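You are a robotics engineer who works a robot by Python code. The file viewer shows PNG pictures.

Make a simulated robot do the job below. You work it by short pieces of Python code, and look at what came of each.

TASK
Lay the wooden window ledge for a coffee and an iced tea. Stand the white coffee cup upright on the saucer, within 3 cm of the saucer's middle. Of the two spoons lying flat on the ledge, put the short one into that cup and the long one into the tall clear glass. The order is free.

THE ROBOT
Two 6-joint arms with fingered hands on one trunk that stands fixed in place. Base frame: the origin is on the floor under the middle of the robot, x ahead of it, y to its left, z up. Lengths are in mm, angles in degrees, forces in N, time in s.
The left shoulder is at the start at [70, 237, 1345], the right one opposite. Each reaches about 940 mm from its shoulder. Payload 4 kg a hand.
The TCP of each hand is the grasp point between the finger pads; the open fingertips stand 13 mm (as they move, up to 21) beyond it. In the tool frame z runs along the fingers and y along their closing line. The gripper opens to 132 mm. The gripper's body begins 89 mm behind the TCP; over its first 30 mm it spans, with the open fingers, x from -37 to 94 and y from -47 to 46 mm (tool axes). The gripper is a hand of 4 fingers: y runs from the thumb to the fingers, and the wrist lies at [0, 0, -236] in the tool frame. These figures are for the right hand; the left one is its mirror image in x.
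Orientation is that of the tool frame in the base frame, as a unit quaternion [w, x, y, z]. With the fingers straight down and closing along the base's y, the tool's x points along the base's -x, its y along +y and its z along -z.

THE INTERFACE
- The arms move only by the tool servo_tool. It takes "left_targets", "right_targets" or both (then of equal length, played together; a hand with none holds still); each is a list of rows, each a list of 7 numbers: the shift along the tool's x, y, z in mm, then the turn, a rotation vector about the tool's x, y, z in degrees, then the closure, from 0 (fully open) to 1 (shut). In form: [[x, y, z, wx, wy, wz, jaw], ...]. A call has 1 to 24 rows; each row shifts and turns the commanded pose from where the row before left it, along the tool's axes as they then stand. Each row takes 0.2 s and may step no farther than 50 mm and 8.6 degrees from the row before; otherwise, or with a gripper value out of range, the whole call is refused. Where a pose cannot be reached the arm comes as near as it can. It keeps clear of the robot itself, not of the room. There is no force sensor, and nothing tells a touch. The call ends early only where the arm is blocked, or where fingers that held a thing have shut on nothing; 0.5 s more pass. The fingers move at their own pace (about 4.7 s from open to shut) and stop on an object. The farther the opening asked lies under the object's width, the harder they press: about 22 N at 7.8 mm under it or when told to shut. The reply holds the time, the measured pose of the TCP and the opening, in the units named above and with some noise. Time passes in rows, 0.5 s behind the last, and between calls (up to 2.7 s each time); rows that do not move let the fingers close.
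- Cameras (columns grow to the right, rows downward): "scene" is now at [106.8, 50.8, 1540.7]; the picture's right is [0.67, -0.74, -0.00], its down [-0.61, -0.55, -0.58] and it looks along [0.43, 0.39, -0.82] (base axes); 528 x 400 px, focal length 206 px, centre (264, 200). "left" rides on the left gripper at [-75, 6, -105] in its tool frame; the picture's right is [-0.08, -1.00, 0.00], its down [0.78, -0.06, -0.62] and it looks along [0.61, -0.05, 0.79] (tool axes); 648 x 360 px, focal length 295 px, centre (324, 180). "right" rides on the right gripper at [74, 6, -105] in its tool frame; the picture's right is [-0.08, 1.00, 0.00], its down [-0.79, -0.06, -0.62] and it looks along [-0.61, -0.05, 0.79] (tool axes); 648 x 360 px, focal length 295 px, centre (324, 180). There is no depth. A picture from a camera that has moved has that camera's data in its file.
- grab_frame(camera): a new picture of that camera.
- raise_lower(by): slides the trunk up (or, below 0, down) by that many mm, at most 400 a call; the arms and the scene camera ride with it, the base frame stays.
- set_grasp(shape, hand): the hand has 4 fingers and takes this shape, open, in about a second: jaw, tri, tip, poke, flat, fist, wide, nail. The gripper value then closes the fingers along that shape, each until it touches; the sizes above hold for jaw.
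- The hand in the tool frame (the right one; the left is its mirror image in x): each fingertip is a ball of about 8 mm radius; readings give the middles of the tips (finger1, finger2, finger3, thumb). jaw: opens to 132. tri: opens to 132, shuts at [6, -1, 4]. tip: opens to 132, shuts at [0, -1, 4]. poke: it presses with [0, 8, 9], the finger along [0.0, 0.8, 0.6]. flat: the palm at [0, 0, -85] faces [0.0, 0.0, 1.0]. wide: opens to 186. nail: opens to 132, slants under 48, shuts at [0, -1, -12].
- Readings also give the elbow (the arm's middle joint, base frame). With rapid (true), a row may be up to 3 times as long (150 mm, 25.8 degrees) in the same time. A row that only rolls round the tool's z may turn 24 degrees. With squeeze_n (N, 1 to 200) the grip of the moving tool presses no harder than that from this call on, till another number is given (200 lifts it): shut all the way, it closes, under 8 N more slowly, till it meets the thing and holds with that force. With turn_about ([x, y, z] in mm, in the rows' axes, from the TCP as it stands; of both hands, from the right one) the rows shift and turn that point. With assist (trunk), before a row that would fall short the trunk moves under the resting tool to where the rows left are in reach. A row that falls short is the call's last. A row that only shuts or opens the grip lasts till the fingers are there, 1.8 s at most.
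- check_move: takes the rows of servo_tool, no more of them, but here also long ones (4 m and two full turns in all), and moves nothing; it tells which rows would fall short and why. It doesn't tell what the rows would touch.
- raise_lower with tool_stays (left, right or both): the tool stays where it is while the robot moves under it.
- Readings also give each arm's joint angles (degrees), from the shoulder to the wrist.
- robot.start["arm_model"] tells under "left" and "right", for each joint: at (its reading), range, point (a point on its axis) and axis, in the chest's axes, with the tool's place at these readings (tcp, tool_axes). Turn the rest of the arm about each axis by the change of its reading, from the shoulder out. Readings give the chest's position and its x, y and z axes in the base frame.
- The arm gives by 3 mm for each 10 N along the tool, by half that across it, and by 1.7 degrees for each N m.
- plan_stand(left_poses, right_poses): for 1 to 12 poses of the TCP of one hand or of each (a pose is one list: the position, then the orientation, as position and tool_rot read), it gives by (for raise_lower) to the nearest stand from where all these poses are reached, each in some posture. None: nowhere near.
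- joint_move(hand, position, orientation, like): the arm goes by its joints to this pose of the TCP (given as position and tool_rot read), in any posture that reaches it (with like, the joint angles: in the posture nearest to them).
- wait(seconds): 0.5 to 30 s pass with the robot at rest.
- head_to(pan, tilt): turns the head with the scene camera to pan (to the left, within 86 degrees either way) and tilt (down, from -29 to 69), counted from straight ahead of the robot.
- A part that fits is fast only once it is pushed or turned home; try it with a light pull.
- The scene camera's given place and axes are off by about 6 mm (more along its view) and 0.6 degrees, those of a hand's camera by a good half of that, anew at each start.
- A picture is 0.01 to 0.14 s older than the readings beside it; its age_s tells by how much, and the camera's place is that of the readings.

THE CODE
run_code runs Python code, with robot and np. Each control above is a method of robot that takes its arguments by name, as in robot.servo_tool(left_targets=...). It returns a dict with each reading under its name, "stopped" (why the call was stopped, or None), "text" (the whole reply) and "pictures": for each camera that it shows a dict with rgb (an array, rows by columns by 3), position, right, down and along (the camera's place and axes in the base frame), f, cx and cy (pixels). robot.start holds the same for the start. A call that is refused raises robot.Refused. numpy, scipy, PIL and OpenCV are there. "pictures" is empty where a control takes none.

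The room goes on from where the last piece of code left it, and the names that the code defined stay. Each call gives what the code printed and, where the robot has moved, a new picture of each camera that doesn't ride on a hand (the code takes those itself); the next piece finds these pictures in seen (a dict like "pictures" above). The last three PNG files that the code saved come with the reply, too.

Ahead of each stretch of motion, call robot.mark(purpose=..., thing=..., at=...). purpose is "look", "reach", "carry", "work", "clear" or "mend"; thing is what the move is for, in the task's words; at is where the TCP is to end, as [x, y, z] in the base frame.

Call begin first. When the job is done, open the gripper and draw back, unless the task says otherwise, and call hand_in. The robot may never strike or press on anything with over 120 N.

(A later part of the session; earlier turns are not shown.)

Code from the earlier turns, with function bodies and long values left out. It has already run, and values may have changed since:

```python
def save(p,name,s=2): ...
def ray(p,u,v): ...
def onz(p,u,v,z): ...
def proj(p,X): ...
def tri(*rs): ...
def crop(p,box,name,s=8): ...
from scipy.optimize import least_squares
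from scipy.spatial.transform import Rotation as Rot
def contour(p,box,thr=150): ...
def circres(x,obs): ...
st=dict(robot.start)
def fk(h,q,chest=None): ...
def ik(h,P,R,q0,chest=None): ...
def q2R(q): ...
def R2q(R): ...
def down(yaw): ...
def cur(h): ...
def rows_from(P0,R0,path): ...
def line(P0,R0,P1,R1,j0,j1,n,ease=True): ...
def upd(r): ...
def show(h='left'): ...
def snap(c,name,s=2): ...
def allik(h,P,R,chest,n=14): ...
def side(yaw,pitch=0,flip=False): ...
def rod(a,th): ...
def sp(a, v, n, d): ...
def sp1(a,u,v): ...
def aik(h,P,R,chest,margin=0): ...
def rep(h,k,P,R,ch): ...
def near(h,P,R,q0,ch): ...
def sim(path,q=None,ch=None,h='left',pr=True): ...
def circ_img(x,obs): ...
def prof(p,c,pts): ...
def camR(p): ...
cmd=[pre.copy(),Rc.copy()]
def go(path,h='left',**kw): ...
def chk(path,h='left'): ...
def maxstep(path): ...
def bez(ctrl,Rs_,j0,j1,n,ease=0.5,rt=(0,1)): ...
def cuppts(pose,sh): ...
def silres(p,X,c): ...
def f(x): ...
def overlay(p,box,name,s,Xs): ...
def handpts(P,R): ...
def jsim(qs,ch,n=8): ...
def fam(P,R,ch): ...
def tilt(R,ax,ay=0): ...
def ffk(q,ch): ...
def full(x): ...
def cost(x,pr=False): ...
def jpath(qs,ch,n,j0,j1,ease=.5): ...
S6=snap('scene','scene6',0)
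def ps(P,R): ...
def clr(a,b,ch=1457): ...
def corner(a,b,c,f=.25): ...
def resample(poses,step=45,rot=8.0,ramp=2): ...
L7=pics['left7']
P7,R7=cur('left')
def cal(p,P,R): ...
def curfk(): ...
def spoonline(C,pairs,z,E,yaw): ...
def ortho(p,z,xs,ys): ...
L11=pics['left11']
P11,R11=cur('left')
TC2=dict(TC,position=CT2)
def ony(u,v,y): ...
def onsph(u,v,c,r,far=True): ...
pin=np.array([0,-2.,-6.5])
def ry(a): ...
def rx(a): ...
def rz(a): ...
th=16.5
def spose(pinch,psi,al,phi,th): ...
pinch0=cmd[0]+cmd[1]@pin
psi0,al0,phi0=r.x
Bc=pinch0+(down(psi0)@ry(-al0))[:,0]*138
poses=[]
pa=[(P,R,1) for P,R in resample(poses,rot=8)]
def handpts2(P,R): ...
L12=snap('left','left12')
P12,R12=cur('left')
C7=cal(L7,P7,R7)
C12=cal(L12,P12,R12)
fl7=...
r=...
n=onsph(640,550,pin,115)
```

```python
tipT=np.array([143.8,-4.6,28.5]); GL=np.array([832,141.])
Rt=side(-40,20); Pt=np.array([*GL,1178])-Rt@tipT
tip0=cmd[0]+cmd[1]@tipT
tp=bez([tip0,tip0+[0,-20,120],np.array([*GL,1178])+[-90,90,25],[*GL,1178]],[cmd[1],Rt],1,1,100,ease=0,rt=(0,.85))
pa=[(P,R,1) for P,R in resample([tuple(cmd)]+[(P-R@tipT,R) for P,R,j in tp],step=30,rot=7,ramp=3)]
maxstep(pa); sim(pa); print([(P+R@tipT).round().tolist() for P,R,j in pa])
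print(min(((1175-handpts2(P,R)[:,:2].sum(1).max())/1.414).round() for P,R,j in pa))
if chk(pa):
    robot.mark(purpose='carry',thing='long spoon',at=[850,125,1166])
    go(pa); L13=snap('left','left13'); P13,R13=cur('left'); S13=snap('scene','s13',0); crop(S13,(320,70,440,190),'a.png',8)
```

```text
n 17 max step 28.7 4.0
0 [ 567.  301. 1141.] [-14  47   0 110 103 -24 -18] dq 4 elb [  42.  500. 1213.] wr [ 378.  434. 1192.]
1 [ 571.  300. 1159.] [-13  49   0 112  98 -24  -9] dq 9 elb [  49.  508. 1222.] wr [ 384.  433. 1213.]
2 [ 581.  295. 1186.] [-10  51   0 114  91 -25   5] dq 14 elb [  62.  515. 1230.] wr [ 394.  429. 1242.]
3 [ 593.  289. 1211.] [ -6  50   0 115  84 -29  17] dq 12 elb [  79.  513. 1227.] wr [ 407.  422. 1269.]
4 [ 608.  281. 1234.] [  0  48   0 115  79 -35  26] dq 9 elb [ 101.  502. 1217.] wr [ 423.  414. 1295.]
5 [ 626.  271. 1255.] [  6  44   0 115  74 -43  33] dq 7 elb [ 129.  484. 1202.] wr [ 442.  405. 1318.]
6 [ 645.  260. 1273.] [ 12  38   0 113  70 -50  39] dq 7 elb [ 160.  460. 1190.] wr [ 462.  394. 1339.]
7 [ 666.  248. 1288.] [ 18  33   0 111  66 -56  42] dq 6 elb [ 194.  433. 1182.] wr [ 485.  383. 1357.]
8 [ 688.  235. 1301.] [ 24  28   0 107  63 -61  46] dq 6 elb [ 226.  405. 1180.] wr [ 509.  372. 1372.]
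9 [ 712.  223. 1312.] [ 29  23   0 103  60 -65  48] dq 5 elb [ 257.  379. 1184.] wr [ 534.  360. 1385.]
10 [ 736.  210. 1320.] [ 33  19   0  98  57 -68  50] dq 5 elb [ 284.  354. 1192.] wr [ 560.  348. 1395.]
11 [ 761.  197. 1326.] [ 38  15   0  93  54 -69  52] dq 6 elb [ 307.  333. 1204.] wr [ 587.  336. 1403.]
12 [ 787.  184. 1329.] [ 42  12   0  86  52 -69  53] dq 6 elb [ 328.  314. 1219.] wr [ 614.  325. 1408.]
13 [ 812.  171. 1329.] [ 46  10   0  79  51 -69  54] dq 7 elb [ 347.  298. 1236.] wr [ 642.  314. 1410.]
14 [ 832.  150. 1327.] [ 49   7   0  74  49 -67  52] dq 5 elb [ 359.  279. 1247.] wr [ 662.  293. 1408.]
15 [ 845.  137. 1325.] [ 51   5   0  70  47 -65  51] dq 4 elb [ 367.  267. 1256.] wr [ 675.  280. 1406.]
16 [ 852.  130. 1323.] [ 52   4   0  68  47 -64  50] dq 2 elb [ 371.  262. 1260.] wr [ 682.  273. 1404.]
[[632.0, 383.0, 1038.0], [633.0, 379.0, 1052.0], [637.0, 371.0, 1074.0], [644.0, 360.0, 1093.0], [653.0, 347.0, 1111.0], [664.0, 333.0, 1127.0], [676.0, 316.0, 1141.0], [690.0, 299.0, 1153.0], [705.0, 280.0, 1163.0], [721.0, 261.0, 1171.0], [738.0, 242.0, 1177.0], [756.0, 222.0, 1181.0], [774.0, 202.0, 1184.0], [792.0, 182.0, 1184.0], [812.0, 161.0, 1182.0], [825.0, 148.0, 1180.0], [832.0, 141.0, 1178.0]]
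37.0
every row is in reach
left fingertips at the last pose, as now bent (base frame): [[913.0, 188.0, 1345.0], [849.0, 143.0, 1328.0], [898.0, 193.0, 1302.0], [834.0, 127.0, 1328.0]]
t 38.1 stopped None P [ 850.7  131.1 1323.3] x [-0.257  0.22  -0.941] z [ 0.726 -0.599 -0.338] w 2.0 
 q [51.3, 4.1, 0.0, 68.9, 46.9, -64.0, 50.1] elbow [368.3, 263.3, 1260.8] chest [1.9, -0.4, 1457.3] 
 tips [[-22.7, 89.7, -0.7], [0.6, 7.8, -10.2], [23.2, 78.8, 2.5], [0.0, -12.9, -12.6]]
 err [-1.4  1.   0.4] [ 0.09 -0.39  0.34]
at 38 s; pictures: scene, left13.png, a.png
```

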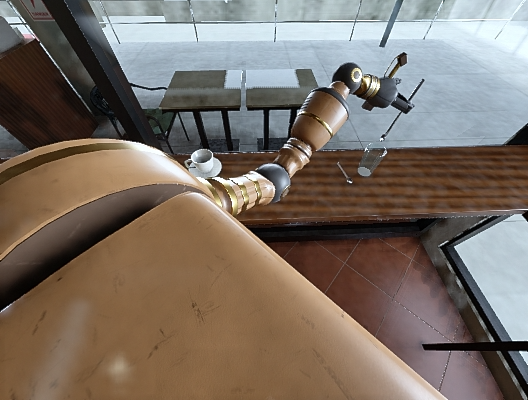

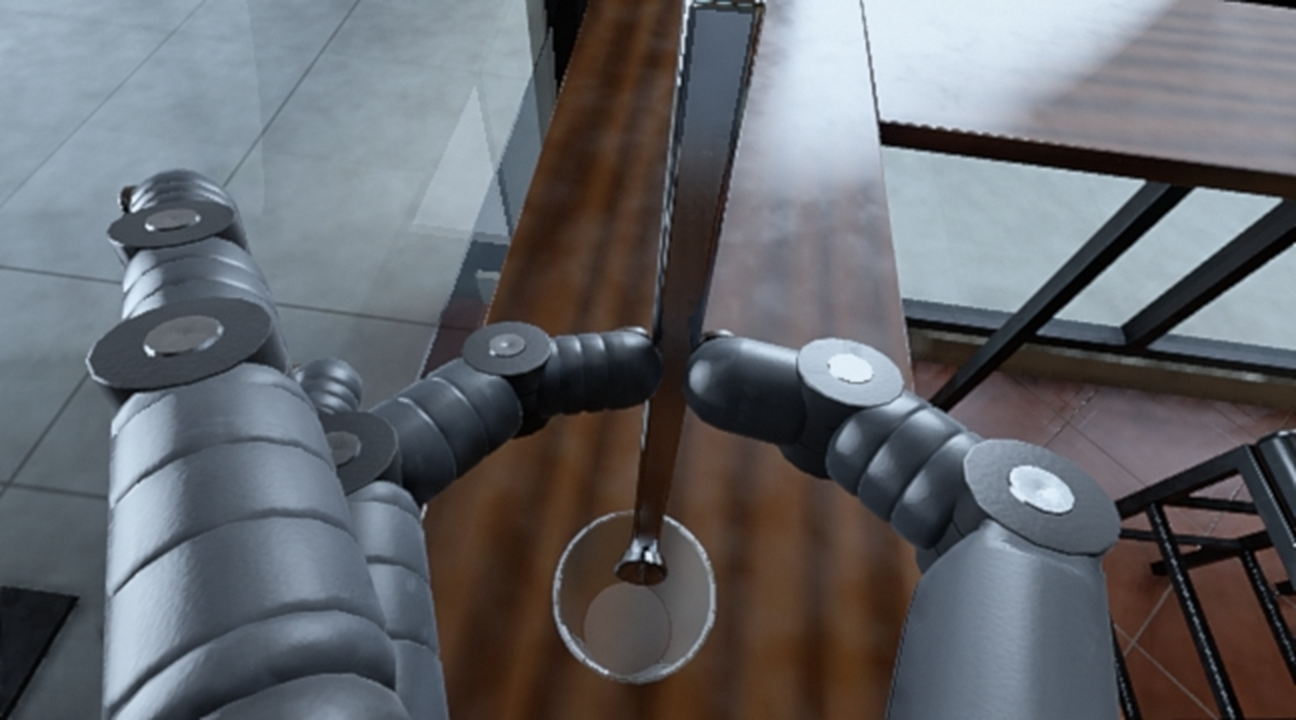

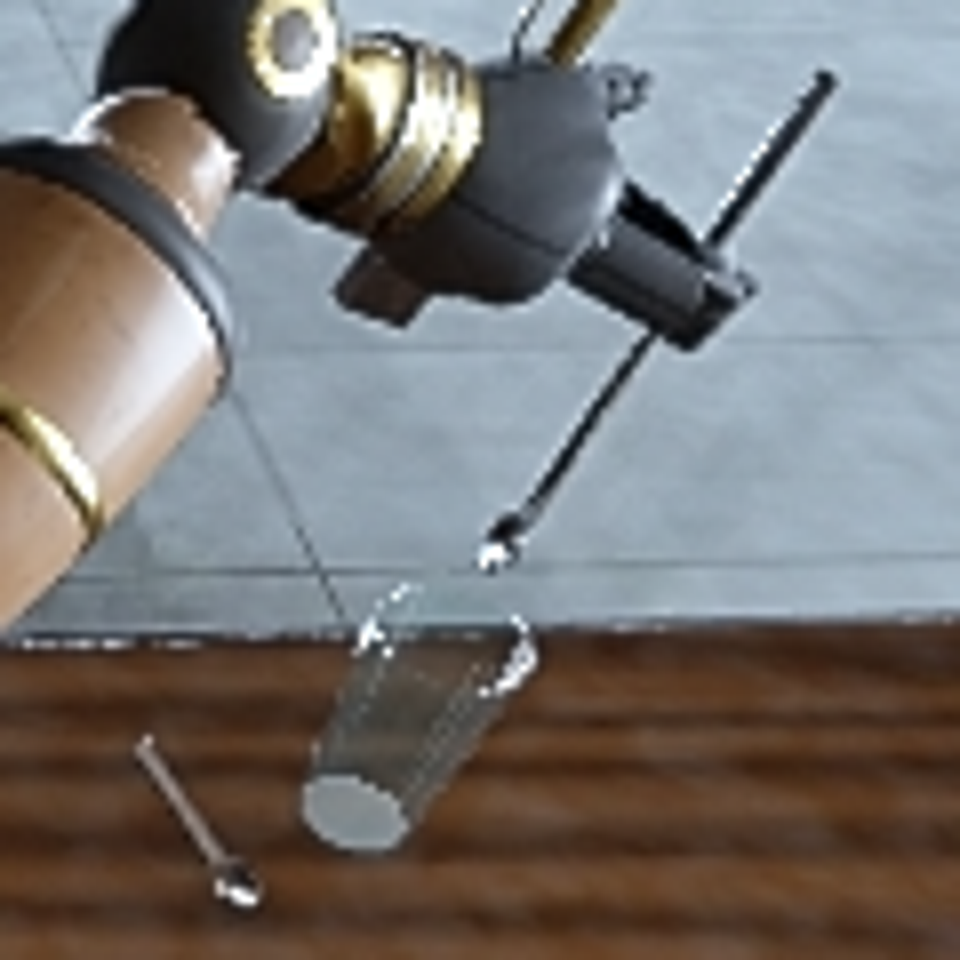

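```python
C13=cal(L13,P13,R13); print(R13.T@(L13['position']-P13))
rim13=np.array([(553,597),(560,562),(582,530),(620,511),(668,516),(700,545),(716,590),(710,632),(680,668),(637,683),(595,671),(565,640)])/2
fl13=np.array([(584,628),(595,598),(615,585),(655,594),(670,628),(658,659),(628,671),(597,658)])/2
for A in [C13,L13]:
  for z in [1135,1146,1155]:
    r=least_squares(lambda x:circres([x[0],x[1],z,x[2]],[(A,rim13)]),[830,140,34]);print('rim',z,r.x.round(1))
  for z in [1027]:
    r=least_squares(lambda x:circres([x[0],x[1],z,x[2]],[(A,fl13)]),[830,140,34]);print('floor',z,r.x.round(1)); c=r.x
  prof(C12,c,[(230+122/8,90/8)]); prof(C7,c,[(146/7,20+376/7),(642/7,20+425/7),(113/7,20+305/7),(655/7,20+365/7)])
  tp_=tri(ray(A,641/2,585/2),ray(S13,320+488/8,70+572/8)); print('tip',tp_,R13.T@(tp_[0]-P13))
  tp_=tri(ray(A,727/2,2/2),ray(S13,320+828/8,70+74/8)); print('end',tp_,R13.T@(tp_[0]-P13))
  print('floor',tri(ray(A,627/2,627/2),ray(S13,320+355/8,70+813/8)))
print(P13+R13@onsph(641,585,pin,148))
```

```text
[ -73.91942682    7.37543438 -105.27155981]
rim 1135 [835.9 137.2  38.6]
rim 1146 [834.6 138.9  37.2]
rim 1155 [833.5 140.3  36. ]
floor 1027 [835.2 137.5  26.2]
(245.25, 11.25) z 1146.2 r 37.1
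(20.857142857142858, 73.71428571428572) z 1026.8 r 23.4
(91.71428571428571, 80.71428571428572) z 1026.4 r 30.2
(16.142857142857142, 63.57142857142857) z 1017.8 r 25.8
(93.57142857142857, 72.14285714285714) z 1017.1 r 32.5
tip (array([ 831.78362412,  139.26376193, 1171.69129478]), [np.float64(0.7954303984564312), np.float64(0.7954303984565169)]) [149.33238446  -6.63609034  32.64164576]
end (array([ 854.03473793,  124.14036102, 1384.87553521]), [np.float64(4.909837112822062), np.float64(4.90983711282235)]) [-60.33486288  -2.88498928 -14.2297135 ]
floor (array([ 835.93106416,  136.66879492, 1013.19283145]), [np.float64(0.018373652124974597), np.float64(0.018373652124964415)])
rim 1135 [832.9 137.3  38.5]
rim 1146 [831.6 139.   37.1]
rim 1155 [830.6 140.5  35.9]
floor 1027 [832.1 137.4  26.1]
(245.25, 11.25) z 1146.6 r 38.2
(20.857142857142858, 73.71428571428572) z 1027.5 r 22.2
(91.71428571428571, 80.71428571428572) z 1027.2 r 31.0
(16.142857142857142, 63.57142857142857) z 1018.6 r 24.5
(93.57142857142857, 72.14285714285714) z 1018.0 r 33.4
tip (array([ 828.77800367,  139.32742354, 1173.53569695]), [np.float64(1.232561247711756), np.float64(1.2325612477117647)]) [148.38292931  -8.49486631  29.79856411]
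end (array([ 851.8375441 ,  124.15334193, 1384.86942532]), [np.float64(4.119765150218012), np.float64(4.11976515021842)]) [-59.76169077  -4.27722799 -15.8300296 ]
floor (array([ 832.57609727,  136.59322788, 1016.03609887]), [np.float64(0.30529935219155163), np.float64(0.30529935219157134)])
[ 830.7608391   141.15761463 1178.34652257]
at 38 s; pictures: none, as the robot has not moved
```

```python
GL=np.array([834.7,138.3]); u=np.array([np.cos(np.radians(-40)),np.sin(np.radians(-40))])
Rt2=side(-40,27); tipend=np.array([*(GL-9*u),1027.]); tip0=cmd[0]+cmd[1]@tipT
tp=bez([tip0,[*GL,1140],tipend],[cmd[1],Rt2],1,1,9,ease=.9)
pa=[(P-R@tipT,R,1) for P,R,j in tp]; maxstep(pa); sim(pa)
if chk(pa):
    robot.mark(purpose='carry',thing='long spoon',at=pa[-1][0].tolist())
    go(pa); L14=snap('left','left14'); P14,R14=cur('left'); S14=snap('scene','s14',0); crop(S14,(320,100,440,200),'a.png',8)
```

```text
n 9 max step 24.9 1.1
0 [ 853.  129. 1316.] [ 51   4   0  68  47 -64  50] dq 1 elb [ 370.  261. 1259.] wr [ 683.  272. 1399.]
1 [ 855.  128. 1302.] [ 51   4   0  67  47 -63  49] dq 1 elb [ 368.  259. 1257.] wr [ 686.  270. 1387.]
2 [ 856.  126. 1282.] [ 50   3   0  65  47 -62  47] dq 2 elb [ 366.  257. 1253.] wr [ 688.  267. 1370.]
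3 [ 858.  125. 1258.] [ 50   3   0  63  46 -61  45] dq 2 elb [ 363.  256. 1249.] wr [ 691.  265. 1350.]
4 [ 859.  124. 1233.] [ 49   3   0  60  46 -59  43] dq 2 elb [ 361.  254. 1246.] wr [ 694.  263. 1330.]
5 [ 860.  123. 1210.] [ 48   2   0  58  47 -58  42] dq 3 elb [ 360.  252. 1244.] wr [ 696.  261. 1310.]
6 [ 861.  122. 1189.] [ 48   2   0  55  47 -56  40] dq 2 elb [ 359.  251. 1243.] wr [ 698.  259. 1293.]
7 [ 861.  122. 1175.] [ 48   2   0  53  47 -55  38] dq 2 elb [ 359.  250. 1242.] wr [ 699.  258. 1281.]
8 [ 861.  122. 1168.] [ 48   2   0  53  47 -55  38] dq 1 elb [ 359.  249. 1242.] wr [ 700.  257. 1276.]
every row is in reach
left fingertips at the last pose, as now bent (base frame): [[926.0, 184.0, 1190.0], [859.0, 134.0, 1174.0], [905.0, 187.0, 1147.0], [845.0, 119.0, 1175.0]]
t 40.4 stopped None P [ 860.2  120.6 1168.5] x [-0.343  0.292 -0.893] z [ 0.685 -0.573 -0.451] w 2.0 
 q [47.8, 1.8, 0.0, 53.3, 46.9, -54.8, 37.9] elbow [359.4, 248.2, 1240.7] chest [2.1, -0.3, 1457.3] 
 tips [[-22.7, 89.7, -0.7], [0.6, 7.8, -10.2], [23.2, 78.8, 2.5], [0.0, -12.9, -12.6]]
 err [-1.1 -1.4  0.4] [-0.01 -0.28  0.01]
at 40 s; pictures: scene, left14.png, a.png
```

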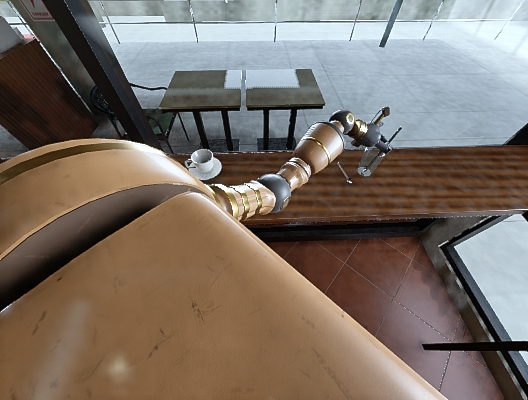

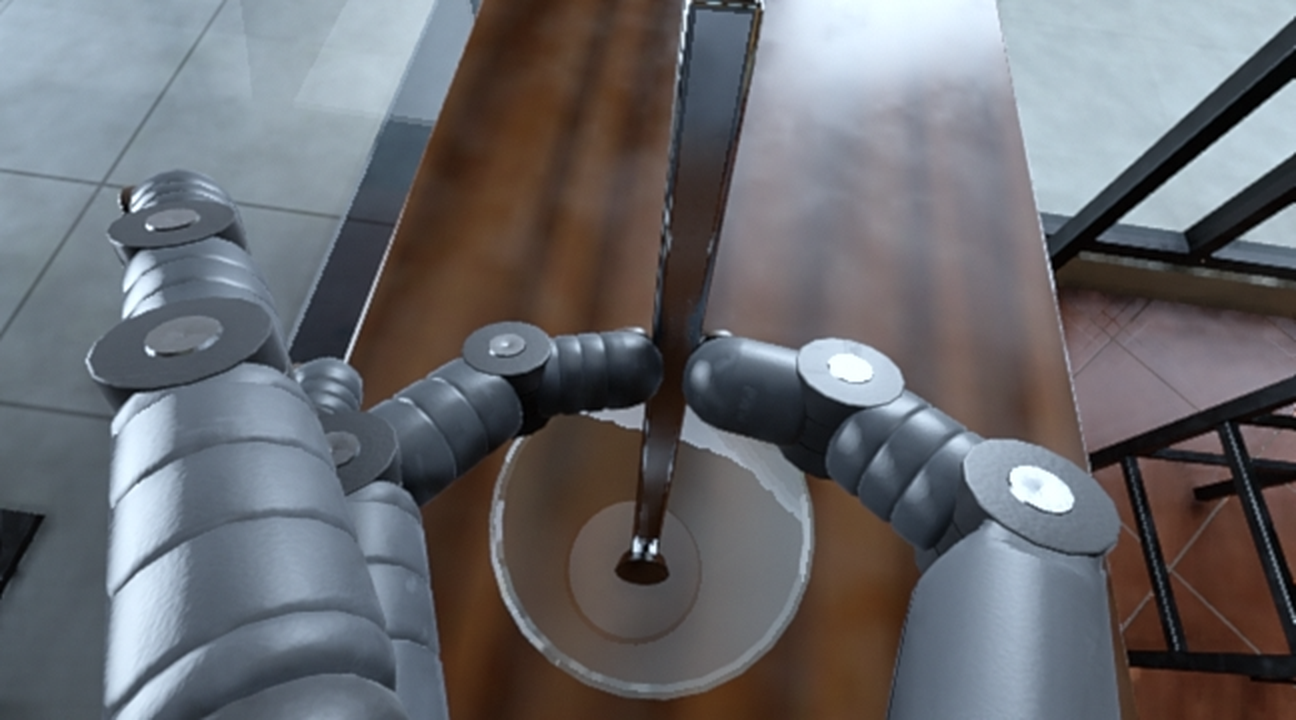

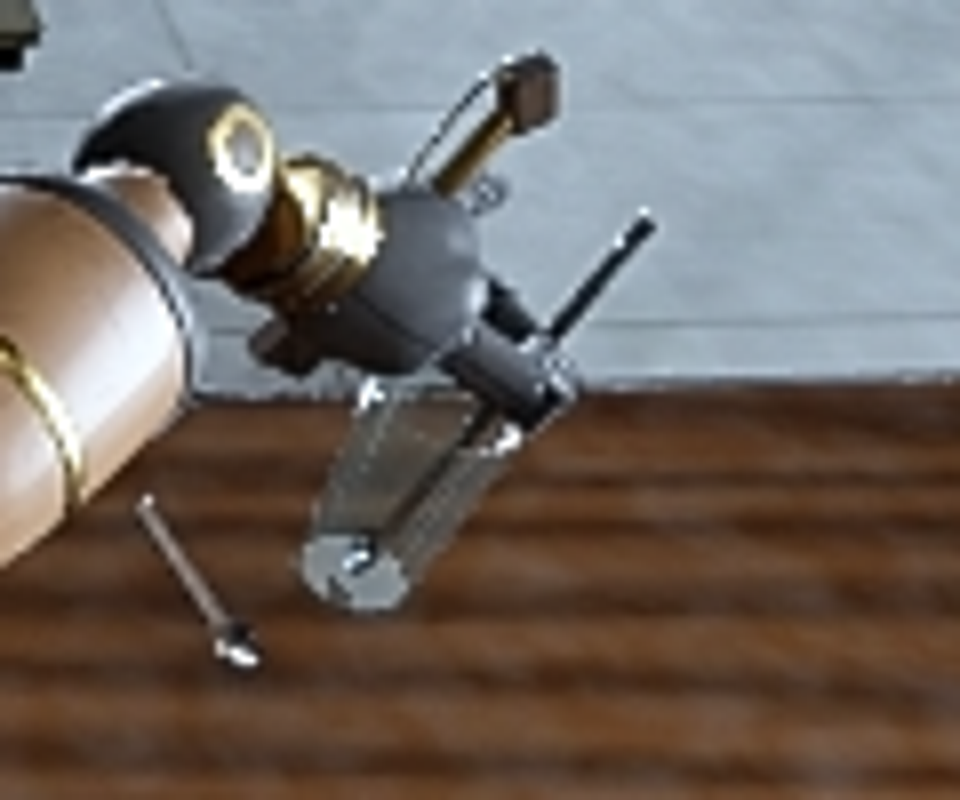

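```python
P,R=cmd; Pd=P+[0,0,-3.5]
robot.mark(purpose='carry',thing='long spoon',at=Pd.tolist())
go([(Pd,R,1)])
robot.mark(purpose='clear',thing='long spoon',at=Pd.tolist())
go([(Pd,R,.78)]); L15=snap('left','left15'); S15=snap('scene','s15',0); crop(S15,(320,100,440,200),'a.png',8)
```

```text
t 41.0 stopped None P [ 860.1  120.6 1167.2] x [-0.343  0.292 -0.893] z [ 0.685 -0.573 -0.451] w 2.0 
 q [47.8, 1.9, 0.0, 52.9, 47.2, -54.6, 37.5] elbow [355.2, 248.6, 1241.1] chest [2.0, -0.3, 1457.2] 
 tips [[-22.7, 89.7, -0.7], [0.6, 7.8, -10.2], [23.2, 78.8, 2.5], [0.0, -12.9, -12.6]]
 err [-1.2 -1.4  2.6] [-0.01 -0.28  0.01]
t 42.7 stopped None P [ 860.3  122.8 1166.9] x [-0.344  0.291 -0.893] z [ 0.686 -0.571 -0.451] w 29.6 
 q [47.8, 1.9, 0.0, 52.8, 47.3, -54.6, 37.5] elbow [356.8, 250.1, 1241.5] chest [-0.9, -0.3, 1457.1] 
 tips [[-22.7, 101.7, -11.7], [0.6, 22.9, -11.2], [23.4, 97.8, -8.5], [-0.1, -23.9, -13.4]]
 err [-1.   0.8  2.3] [ 0.03 -0.3   0.15]
at 43 s; pictures: scene, left15.png, a.png
```

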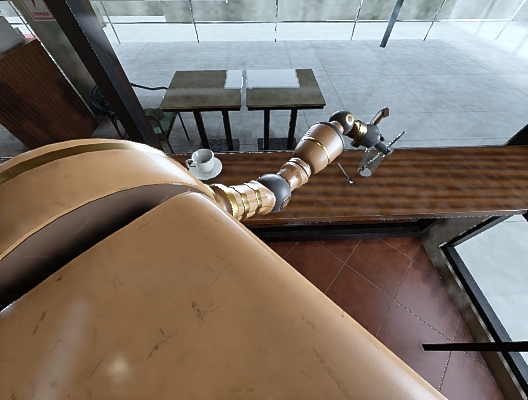

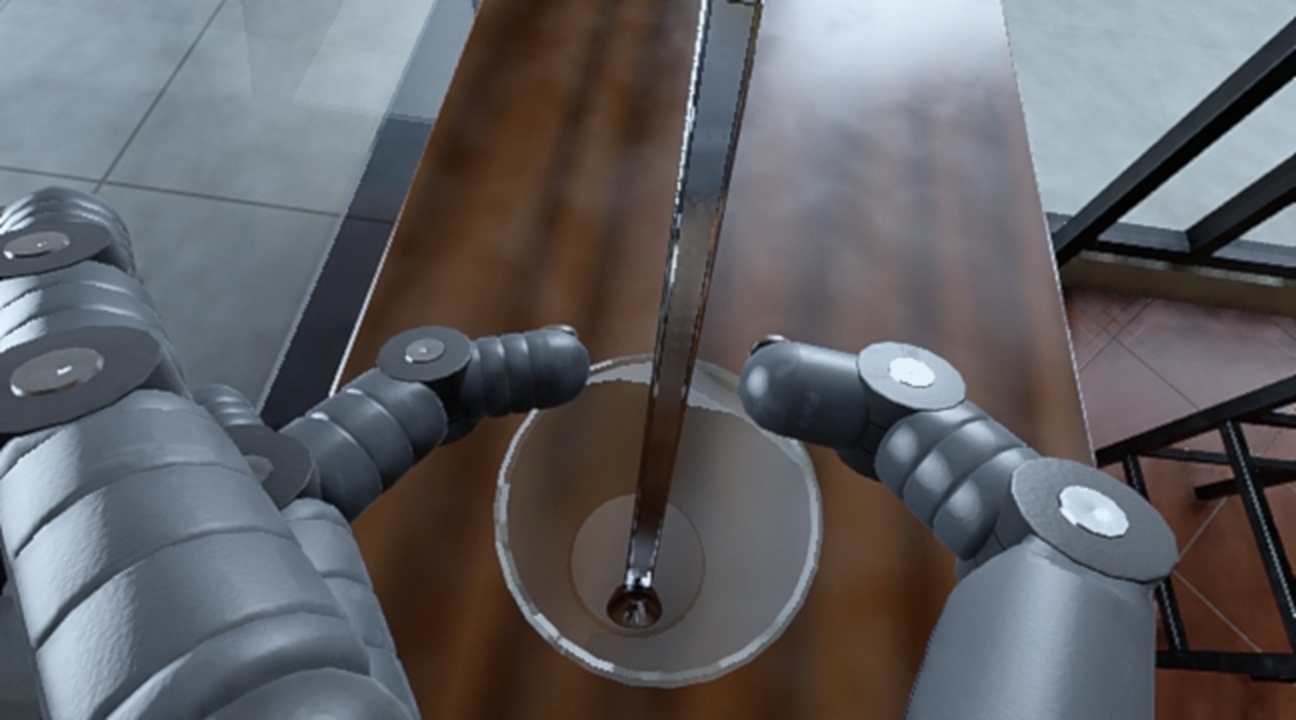

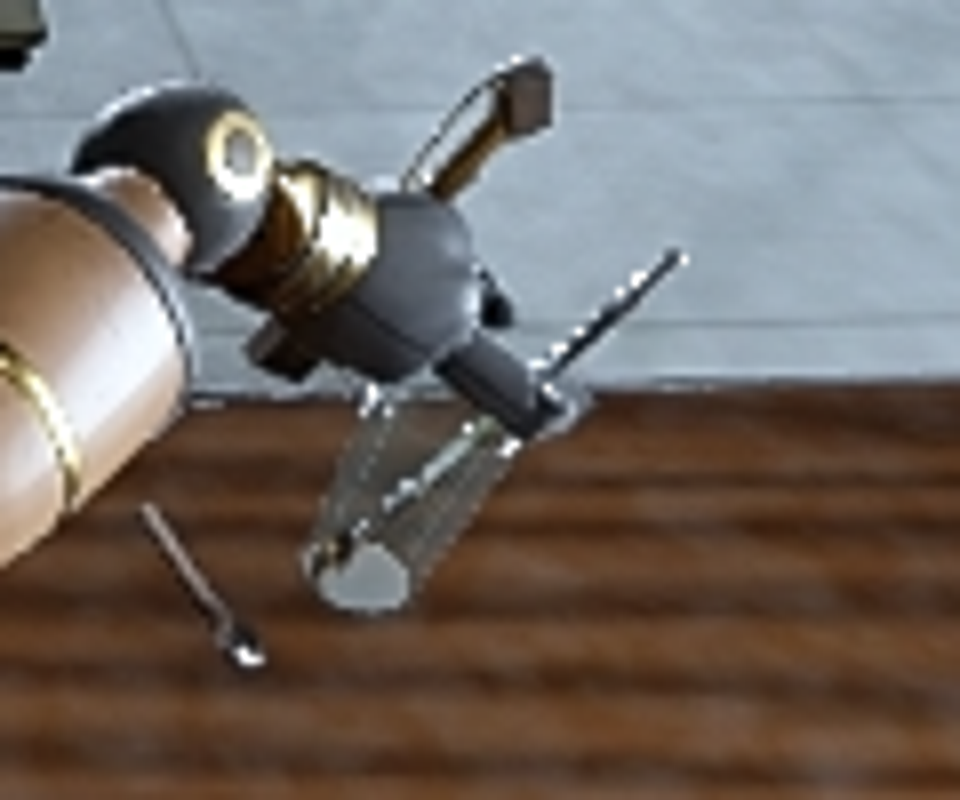

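```python
g=onz(S13,320+355/8,70+813/8,1027); off=np.r_[GL,1027]-g; print(g,off)
se=onz(S13,320+142/8,70+740/8,1022)+off; sb=onz(S13,320+250/8,70+907/8,1026)+off; print(se,sb,np.linalg.norm(se-sb))
print(onz(C12,614/2,250/2,1022),onz(C12,230+830/8,775/8,1022),onz(C7,1252/7,20+352/7,1022),onz(C7,126/7,20+166/7,1026),onz(C7,490/7,20+205/7,1023))
C11=cal(L11,P11,R11); print(onz(C11,0,385/2,1022),onz(C11,104/2,468/2,1022))
def onx(u,v,x):
    o,d=ray(TC2,u/2,v/2); return o+d*(x-o[0])/d[0]
for n,uv,x in [('hub',(1072,503),-12),('hubedge',(1153,545),-12),('hub2',(885,370),-11),('hub2edge',(940,385),-11),('prox',(1136,710),-4),('prox_in',(905,710),0)]: print(n,onx(*uv,x).round(1))
```

```text
[ 820.21817138  134.828922   1027.        ] [14.48182862  3.471078    0.        ]
[ 813.25380152  248.93320163 1022.        ] [ 742.21984016  148.01129583 1026.        ] 123.47896474978567
[ 805.76597865  248.42325448 1022.        ] [ 781.03591519  204.34290329 1022.        ] [ 802.8050692   254.07232946 1022.        ] [ 745.98162045  149.36564319 1026.        ] [ 758.95775167  176.42674097 1023.        ]
[ 772.05417057  188.2800306  1022.        ] [ 798.78439996  229.40822392 1022.        ]
hub [-12.  -57.3 -49.7]
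hubedge [-12.  -64.8 -56.3]
hub2 [-11.  -39.9 -20. ]
hub2edge [-11.  -48.8 -23.4]
prox [ -4.  -55.3 -74. ]
prox_in [  0.  -28.9 -73.3]
at 43 s; pictures: none, as the robot has not moved
```

```python
for n,uv,x in [('sp hub1',(30,245),-32),('sp hub2',(50,372),-34),('f2hub',(450,348),-9),('f2hub2',(272,465),-11)]: print(n,onx(*uv,x).round(1))
def chain(pts):
    pts=np.array(pts,float); return np.concatenate([a+(b-a)*np.linspace(0,1,5)[:,None] for a,b in zip(pts[:-1],pts[1:])])
HM=dict(thumb=chain([(0,-22,-13,10),(0,-42,-20,11),(0,-58,-50,13),(0,-42,-74,14),(0,-30,-95,14)]),
 f2=chain([(0,20,-11,9),(0,43,-18,10),(0,64,-42,11),(0,35,-90,12)]),
 sp1=chain([(-23,101,-11,9),(-23,90,-32,10),(-23,70,-55,12),(-23,32,-92,13)]),
 sp3=chain([(23,101,-11,9),(23,90,-32,10),(23,70,-55,12),(23,32,-92,13)]),
 body=np.array([(x,y,z,12) for x in np.linspace(-28,28,5) for y in np.linspace(-35,35,5) for z in (-97,-112,-126)]),
 cam=np.array([(-78,6,-108,24),(-50,6,-115,14),(50,0,-160,22),(0,0,-170,40),(0,0,-236,50)]))
def clear_glass(P,R):
    out={}
    for k,S_ in HM.items():
        X=S_[:,:3]@R.T+P; rr=np.hypot(*(X[:,:2]-GL).T); rg=29+8*np.clip((X[:,2]-1019)/127,0,1)
        d=np.hypot(np.maximum(rr-rg,0),np.maximum(X[:,2]-1146,0))
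        a=np.array([815,154,1030.]);b=np.array([895,88,1222.]); t=np.clip((X-a)@(b-a)/((b-a)@(b-a)),0,1); d2=np.linalg.norm(X-a-t[:,None]*(b-a),axis=1)-5
        out[k]=round(float((np.minimum(d,d2)-S_[:,3]).min()))
    A=np.concatenate(list(HM.values())); X=A[:,:3]@R.T+P
    out['win']=round(float(((1178-X[:,:2].sum(1))/1.414-A[:,3]).min())); out['low']=round(float((X[:,2]-A[:,3]).min()))
    return out
E2=np.array([808,249,1016.]); d2=down(238)[:,0]
for s in [15,20,25]:
  for de in [10,15,20]:
    for tx,ty in [(-6.5,1),(-6,4)]:
        P=E2+d2*s;R=tilt(down(58+de),tx,ty); q=fam(P,R,1275)
        print(s,de,tx,ty,None if q is None else q.round(),clear_glass(P,R))
```

```text
sp hub1 [-32.   88.4 -31.6]
sp hub2 [-34.   64.1 -58.7]
f2hub [ -9.   38.8 -19. ]
f2hub2 [-11.   54.3 -49.6]
15 10 -6.5 1 None {'thumb': 81, 'f2': 35, 'sp1': 9, 'sp3': 55, 'body': 19, 'cam': 16, 'win': 32, 'low': 1016}
15 10 -6 4 [ 79.  -1.   0.  19.  -2. -91. -22.] {'thumb': 81, 'f2': 32, 'sp1': 6, 'sp3': 52, 'body': 14, 'cam': 15, 'win': 32, 'low': 1017}
15 15 -6.5 1 None {'thumb': 80, 'f2': 40, 'sp1': 15, 'sp3': 60, 'body': 19, 'cam': 9, 'win': 25, 'low': 1016}
15 15 -6 4 [ 79.  -1.   0.  17.  -2. -90. -16.] {'thumb': 79, 'f2': 36, 'sp1': 11, 'sp3': 57, 'body': 13, 'cam': 8, 'win': 25, 'low': 1017}
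15 20 -6.5 1 [ 82.   0.   0.  12.   0. -87. -12.] {'thumb': 78, 'f2': 44, 'sp1': 19, 'sp3': 65, 'body': 19, 'cam': 2, 'win': 18, 'low': 1016}
15 20 -6 4 [ 81.  -1.   0.  15.  -3. -89. -11.] {'thumb': 76, 'f2': 40, 'sp1': 15, 'sp3': 61, 'body': 12, 'cam': 0, 'win': 19, 'low': 1017}
20 10 -6.5 1 [ 79.   0.   0.  19.   2. -91. -22.] {'thumb': 79, 'f2': 30, 'sp1': 5, 'sp3': 50, 'body': 16, 'cam': 17, 'win': 36, 'low': 1016}
20 10 -6 4 [ 77.  -1.   0.  23.  -2. -93. -21.] {'thumb': 78, 'f2': 28, 'sp1': 2, 'sp3': 47, 'body': 11, 'cam': 16, 'win': 37, 'low': 1017}
20 15 -6.5 1 [ 78.  -0.   0.  20.   1. -92. -17.] {'thumb': 77, 'f2': 35, 'sp1': 10, 'sp3': 56, 'body': 16, 'cam': 10, 'win': 29, 'low': 1016}
20 15 -6 4 [ 77.  -1.   0.  22.  -2. -93. -16.] {'thumb': 77, 'f2': 32, 'sp1': 7, 'sp3': 52, 'body': 10, 'cam': 9, 'win': 30, 'low': 1017}
20 20 -6.5 1 [ 78.  -0.   0.  20.   0. -92. -12.] {'thumb': 76, 'f2': 39, 'sp1': 14, 'sp3': 60, 'body': 15, 'cam': 3, 'win': 23, 'low': 1016}
20 20 -6 4 [ 78.  -1.   0.  21.  -3. -92. -11.] {'thumb': 75, 'f2': 36, 'sp1': 11, 'sp3': 56, 'body': 9, 'cam': 2, 'win': 24, 'low': 1017}
25 10 -6.5 1 [ 77.  -0.   0.  23.   1. -94. -22.] {'thumb': 76, 'f2': 25, 'sp1': 0, 'sp3': 46, 'body': 13, 'cam': 18, 'win': 41, 'low': 1016}
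25 10 -6 4 [ 75.  -1.   0.  27.  -2. -95. -21.] {'thumb': 76, 'f2': 23, 'sp1': -3, 'sp3': 42, 'body': 9, 'cam': 18, 'win': 42, 'low': 1017}
25 15 -6.5 1 [ 76.  -0.   0.  24.   1. -94. -16.] {'thumb': 75, 'f2': 30, 'sp1': 5, 'sp3': 51, 'body': 13, 'cam': 11, 'win': 34, 'low': 1016}
25 15 -6 4 [ 75.  -1.   0.  26.  -3. -94. -16.] {'thumb': 75, 'f2': 27, 'sp1': 2, 'sp3': 47, 'body': 8, 'cam': 11, 'win': 35, 'low': 1017}
25 20 -6.5 1 [ 76.  -1.   0.  24.   0. -94. -11.] {'thumb': 74, 'f2': 35, 'sp1': 10, 'sp3': 56, 'body': 13, 'cam': 4, 'win': 28, 'low': 1016}
25 20 -6 4 [ 76.  -2.   0.  25.  -3. -94. -11.] {'thumb': 73, 'f2': 31, 'sp1': 6, 'sp3': 52, 'body': 7, 'cam': 4, 'win': 29, 'low': 1017}
at 43 s; pictures: none, as the robot has not moved
```

```python
Rg2=tilt(down(74),-6.5,1); Pg3=E2+d2*20
Pp2=Pg3+np.array([-14,6,0])+[0,0,35+182]
P,R=cmd
tp=bez([P,P-R[:,2]*45+[0,0,15],Pp2+[15,-40,5],Pp2],[R,Rg2],0,0,100,ease=0,rt=(.17,1))
ps_=resample([(P,R)]+[(a,b) for a,b,j in tp],step=22,rot=8); n=len(ps_)
pa=[(a,b,.78 if i<4 else .84) for i,(a,b) in enumerate(ps_)]; maxstep(pa); sim(pa)
for a,b,j in pa: print(clear_glass(a,b))
for dz in range(0,183,45): print(clear_glass(Pp2-[0,0,dz],Rg2))
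ok=chk(pa)
if ok and min(min(clear_glass(a,b).values()) for a,b,j in pa[1:])>8:
    robot.mark(purpose='reach',thing='short spoon',at=Pg3.tolist())
    go(pa); L16=snap('left','left16'); P16,R16=cur('left')
```

```text
n 14 max step 19.0 7.4
0 [ 856.  127. 1171.] [ 47   3   0  55  47 -56  39] dq 3 elb [ 354.  253. 1236.] wr [ 694.  262. 1279.]
1 [ 845.  138. 1183.] [ 46   4   0  60  46 -60  41] dq 5 elb [ 349.  261. 1231.] wr [ 686.  273. 1293.]
2 [ 839.  144. 1190.] [ 48   5   0  59  44 -66  37] dq 6 elb [ 359.  265. 1244.] wr [ 694.  281. 1317.]
3 [ 833.  152. 1197.] [ 51   5   0  58  42 -72  33] dq 6 elb [ 369.  268. 1259.] wr [ 702.  286. 1340.]
4 [ 827.  159. 1203.] [ 54   5   0  56  39 -78  29] dq 6 elb [ 379.  270. 1274.] wr [ 710.  289. 1361.]
5 [ 822.  167. 1209.] [ 57   5   0  53  36 -83  25] dq 5 elb [ 388.  270. 1291.] wr [ 718.  290. 1382.]
6 [ 816.  175. 1214.] [ 60   5   0  51  33 -87  20] dq 5 elb [ 397.  268. 1308.] wr [ 726.  289. 1401.]
7 [ 811.  184. 1219.] [ 63   5   0  48  29 -91  15] dq 5 elb [ 404.  265. 1325.] wr [ 733.  285. 1419.]
8 [ 805.  193. 1224.] [ 66   4   0  45  24 -94   9] dq 5 elb [ 410.  262. 1341.] wr [ 740.  280. 1434.]
9 [ 800.  202. 1228.] [ 69   3   0  42  19 -97   4] dq 6 elb [ 415.  258. 1356.] wr [ 746.  273. 1447.]
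10 [ 795.  212. 1231.] [ 71   3   0  39  14 -99  -2] dq 6 elb [ 419.  253. 1369.] wr [ 750.  265. 1457.]
11 [ 790.  222. 1233.] [  72    2    0   37    9 -101   -8] dq 6 elb [ 422.  248. 1378.] wr [ 754.  256. 1464.]
12 [ 785.  233. 1233.] [  73    1    0   36    4 -102  -13] dq 6 elb [ 423.  242. 1385.] wr [ 756.  246. 1468.]
13 [ 783.  238. 1233.] [  74    0    0   35    1 -102  -16] dq 3 elb [ 423.  239. 1386.] wr [ 757.  241. 1468.]
{'thumb': 21, 'f2': 21, 'sp1': 69, 'sp3': 42, 'body': 47, 'cam': 96, 'win': 28, 'low': 1147}
{'thumb': 33, 'f2': 34, 'sp1': 83, 'sp3': 58, 'body': 67, 'cam': 115, 'win': 29, 'low': 1160}
{'thumb': 39, 'f2': 42, 'sp1': 94, 'sp3': 72, 'body': 82, 'cam': 129, 'win': 27, 'low': 1174}
{'thumb': 46, 'f2': 51, 'sp1': 101, 'sp3': 83, 'body': 98, 'cam': 135, 'win': 24, 'low': 1188}
{'thumb': 52, 'f2': 58, 'sp1': 106, 'sp3': 92, 'body': 113, 'cam': 140, 'win': 23, 'low': 1198}
{'thumb': 59, 'f2': 66, 'sp1': 105, 'sp3': 101, 'body': 127, 'cam': 144, 'win': 22, 'low': 1204}
{'thumb': 66, 'f2': 73, 'sp1': 104, 'sp3': 108, 'body': 141, 'cam': 149, 'win': 21, 'low': 1210}
{'thumb': 75, 'f2': 80, 'sp1': 102, 'sp3': 114, 'body': 155, 'cam': 153, 'win': 22, 'low': 1215}
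{'thumb': 84, 'f2': 87, 'sp1': 100, 'sp3': 119, 'body': 164, 'cam': 156, 'win': 23, 'low': 1221}
{'thumb': 93, 'f2': 93, 'sp1': 98, 'sp3': 123, 'body': 167, 'cam': 160, 'win': 25, 'low': 1225}
{'thumb': 103, 'f2': 99, 'sp1': 96, 'sp3': 125, 'body': 169, 'cam': 163, 'win': 27, 'low': 1229}
{'thumb': 112, 'f2': 104, 'sp1': 95, 'sp3': 125, 'body': 170, 'cam': 165, 'win': 30, 'low': 1232}
{'thumb': 120, 'f2': 108, 'sp1': 94, 'sp3': 123, 'body': 170, 'cam': 167, 'win': 32, 'low': 1233}
{'thumb': 124, 'f2': 109, 'sp1': 94, 'sp3': 121, 'body': 170, 'cam': 168, 'win': 34, 'low': 1233}
{'thumb': 124, 'f2': 109, 'sp1': 94, 'sp3': 121, 'body': 170, 'cam': 168, 'win': 34, 'low': 1233}
{'thumb': 96, 'f2': 73, 'sp1': 60, 'sp3': 86, 'body': 135, 'cam': 132, 'win': 34, 'low': 1188}
{'thumb': 82, 'f2': 46, 'sp1': 23, 'sp3': 64, 'body': 92, 'cam': 89, 'win': 34, 'low': 1143}
{'thumb': 84, 'f2': 35, 'sp1': 10, 'sp3': 56, 'body': 52, 'cam': 51, 'win': 34, 'low': 1098}
{'thumb': 87, 'f2': 38, 'sp1': 12, 'sp3': 57, 'body': 26, 'cam': 24, 'win': 34, 'low': 1053}
every row is in reach
left fingertips at the last pose, as now bent (base frame): [[873.0, 188.0, 1257.0], [804.0, 232.0, 1247.0], [882.0, 234.0, 1254.0], [759.0, 245.0, 1244.0]]
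t 46.1 stopped None P [ 781.2  238.5 1235.5] x [0.274 0.962 0.017] z [ 0.113 -0.014 -0.993] w 21.7 
 q [73.0, 0.4, 0.0, 36.8, 1.0, -103.2, -16.1] elbow [422.7, 237.6, 1380.3] chest [0.5, -0.4, 1458.4] 
 tips [[-22.0, 103.8, -12.6], [-0.8, 18.5, -11.0], [22.3, 99.7, -9.1], [-0.3, -20.1, -12.3]]
 err [-2.2  0.5  2.5] [-0.01  0.01  0.04]
at 46 s; pictures: scene, left16.png
```

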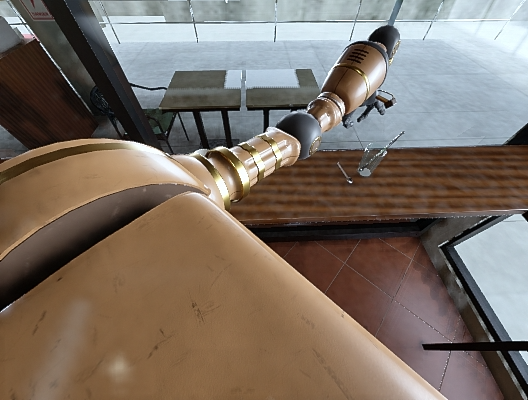

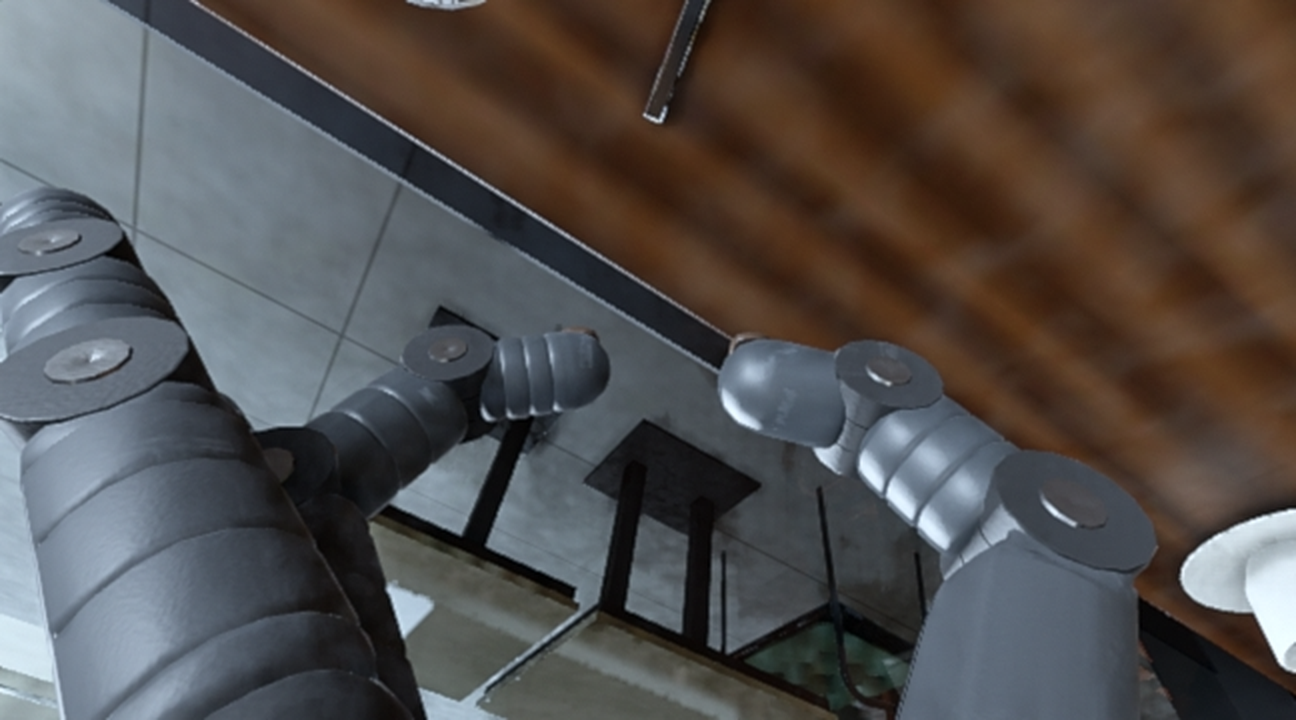

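```python
C16=cal(L16,P16,R16); print(R16.T@(L16['position']-P16))
spoonline(C16,[((643,116),(663,124)),((686,1),(711,1))],1022,E2,238)
gd=[np.linalg.norm(onz(C16,u/2,v/2,1027)[:2]-GL).round(1) for u,v in [(408,1),(448,9),(485,1)]]; print(gd)
print('back',[onz(C16,u/2,v/2,1018)[:2].sum().round() for u,v in [(192,0),(728,338)]])
m=min(min(clear_glass(P16-[0,0,dz],R16).values()) for dz in range(0,183,6)); print(m)
if m>=8:
    robot.mark(purpose='reach',thing='short spoon',at=Pg3.tolist())
    r=robot.raise_lower(by=-182); upd(r); show(); cmd[0]=cmd[0]-[0,0,182]
    print(robot.check_move(left_targets=[[0,0,0,0,0,0,.84]])['text'], [(cmd[0]+cmd[1]@np.array(t)).round(1) for t in st['left_fingertips']])
    L17=snap('left','left17'); P17,R17=cur('left'); S17=snap('scene','s17',0); crop(S17,(300,50,440,170),'a.png',8)
```

```text
[ -73.98822386    5.25870084 -102.65767772]
   [ 808.9  250.7 1022. ] w 11.1 s -1.9 lat 0.1
   [ 777.9  202.3 1022. ] w 11.5 s 55.6 lat 0.8
[np.float64(87.1), np.float64(75.0), np.float64(60.9)]
back [np.float64(1186.0), np.float64(1185.0)]
10
t 48.9 stopped None P [ 782.4  238.4 1053.5] x [0.274 0.962 0.019] z [ 0.115 -0.013 -0.993] w 21.7 
 q [73.4, 0.4, 0.0, 36.3, 1.0, -103.1, -16.0] elbow [420.9, 238.4, 1202.3] chest [0.9, -0.1, 1276.0] 
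 tips [[-22.0, 103.8, -12.6], [-0.8, 18.5, -11.0], [22.3, 99.7, -9.1], [-0.3, -20.1, -12.3]]
every row is in reach
left fingertips at the last pose, as now bent (base frame): [[873.0, 188.0, 1076.0], [799.0, 233.0, 1066.0], [882.0, 233.0, 1074.0], [762.0, 243.0, 1062.0]] [array([ 875. ,  188.5, 1074.9]), array([ 799.6,  232.3, 1064. ]), array([ 883.7,  232.2, 1071.7]), array([ 762.7,  243.5, 1060.9])]
at 49 s; pictures: scene, left17.png, a.png
```

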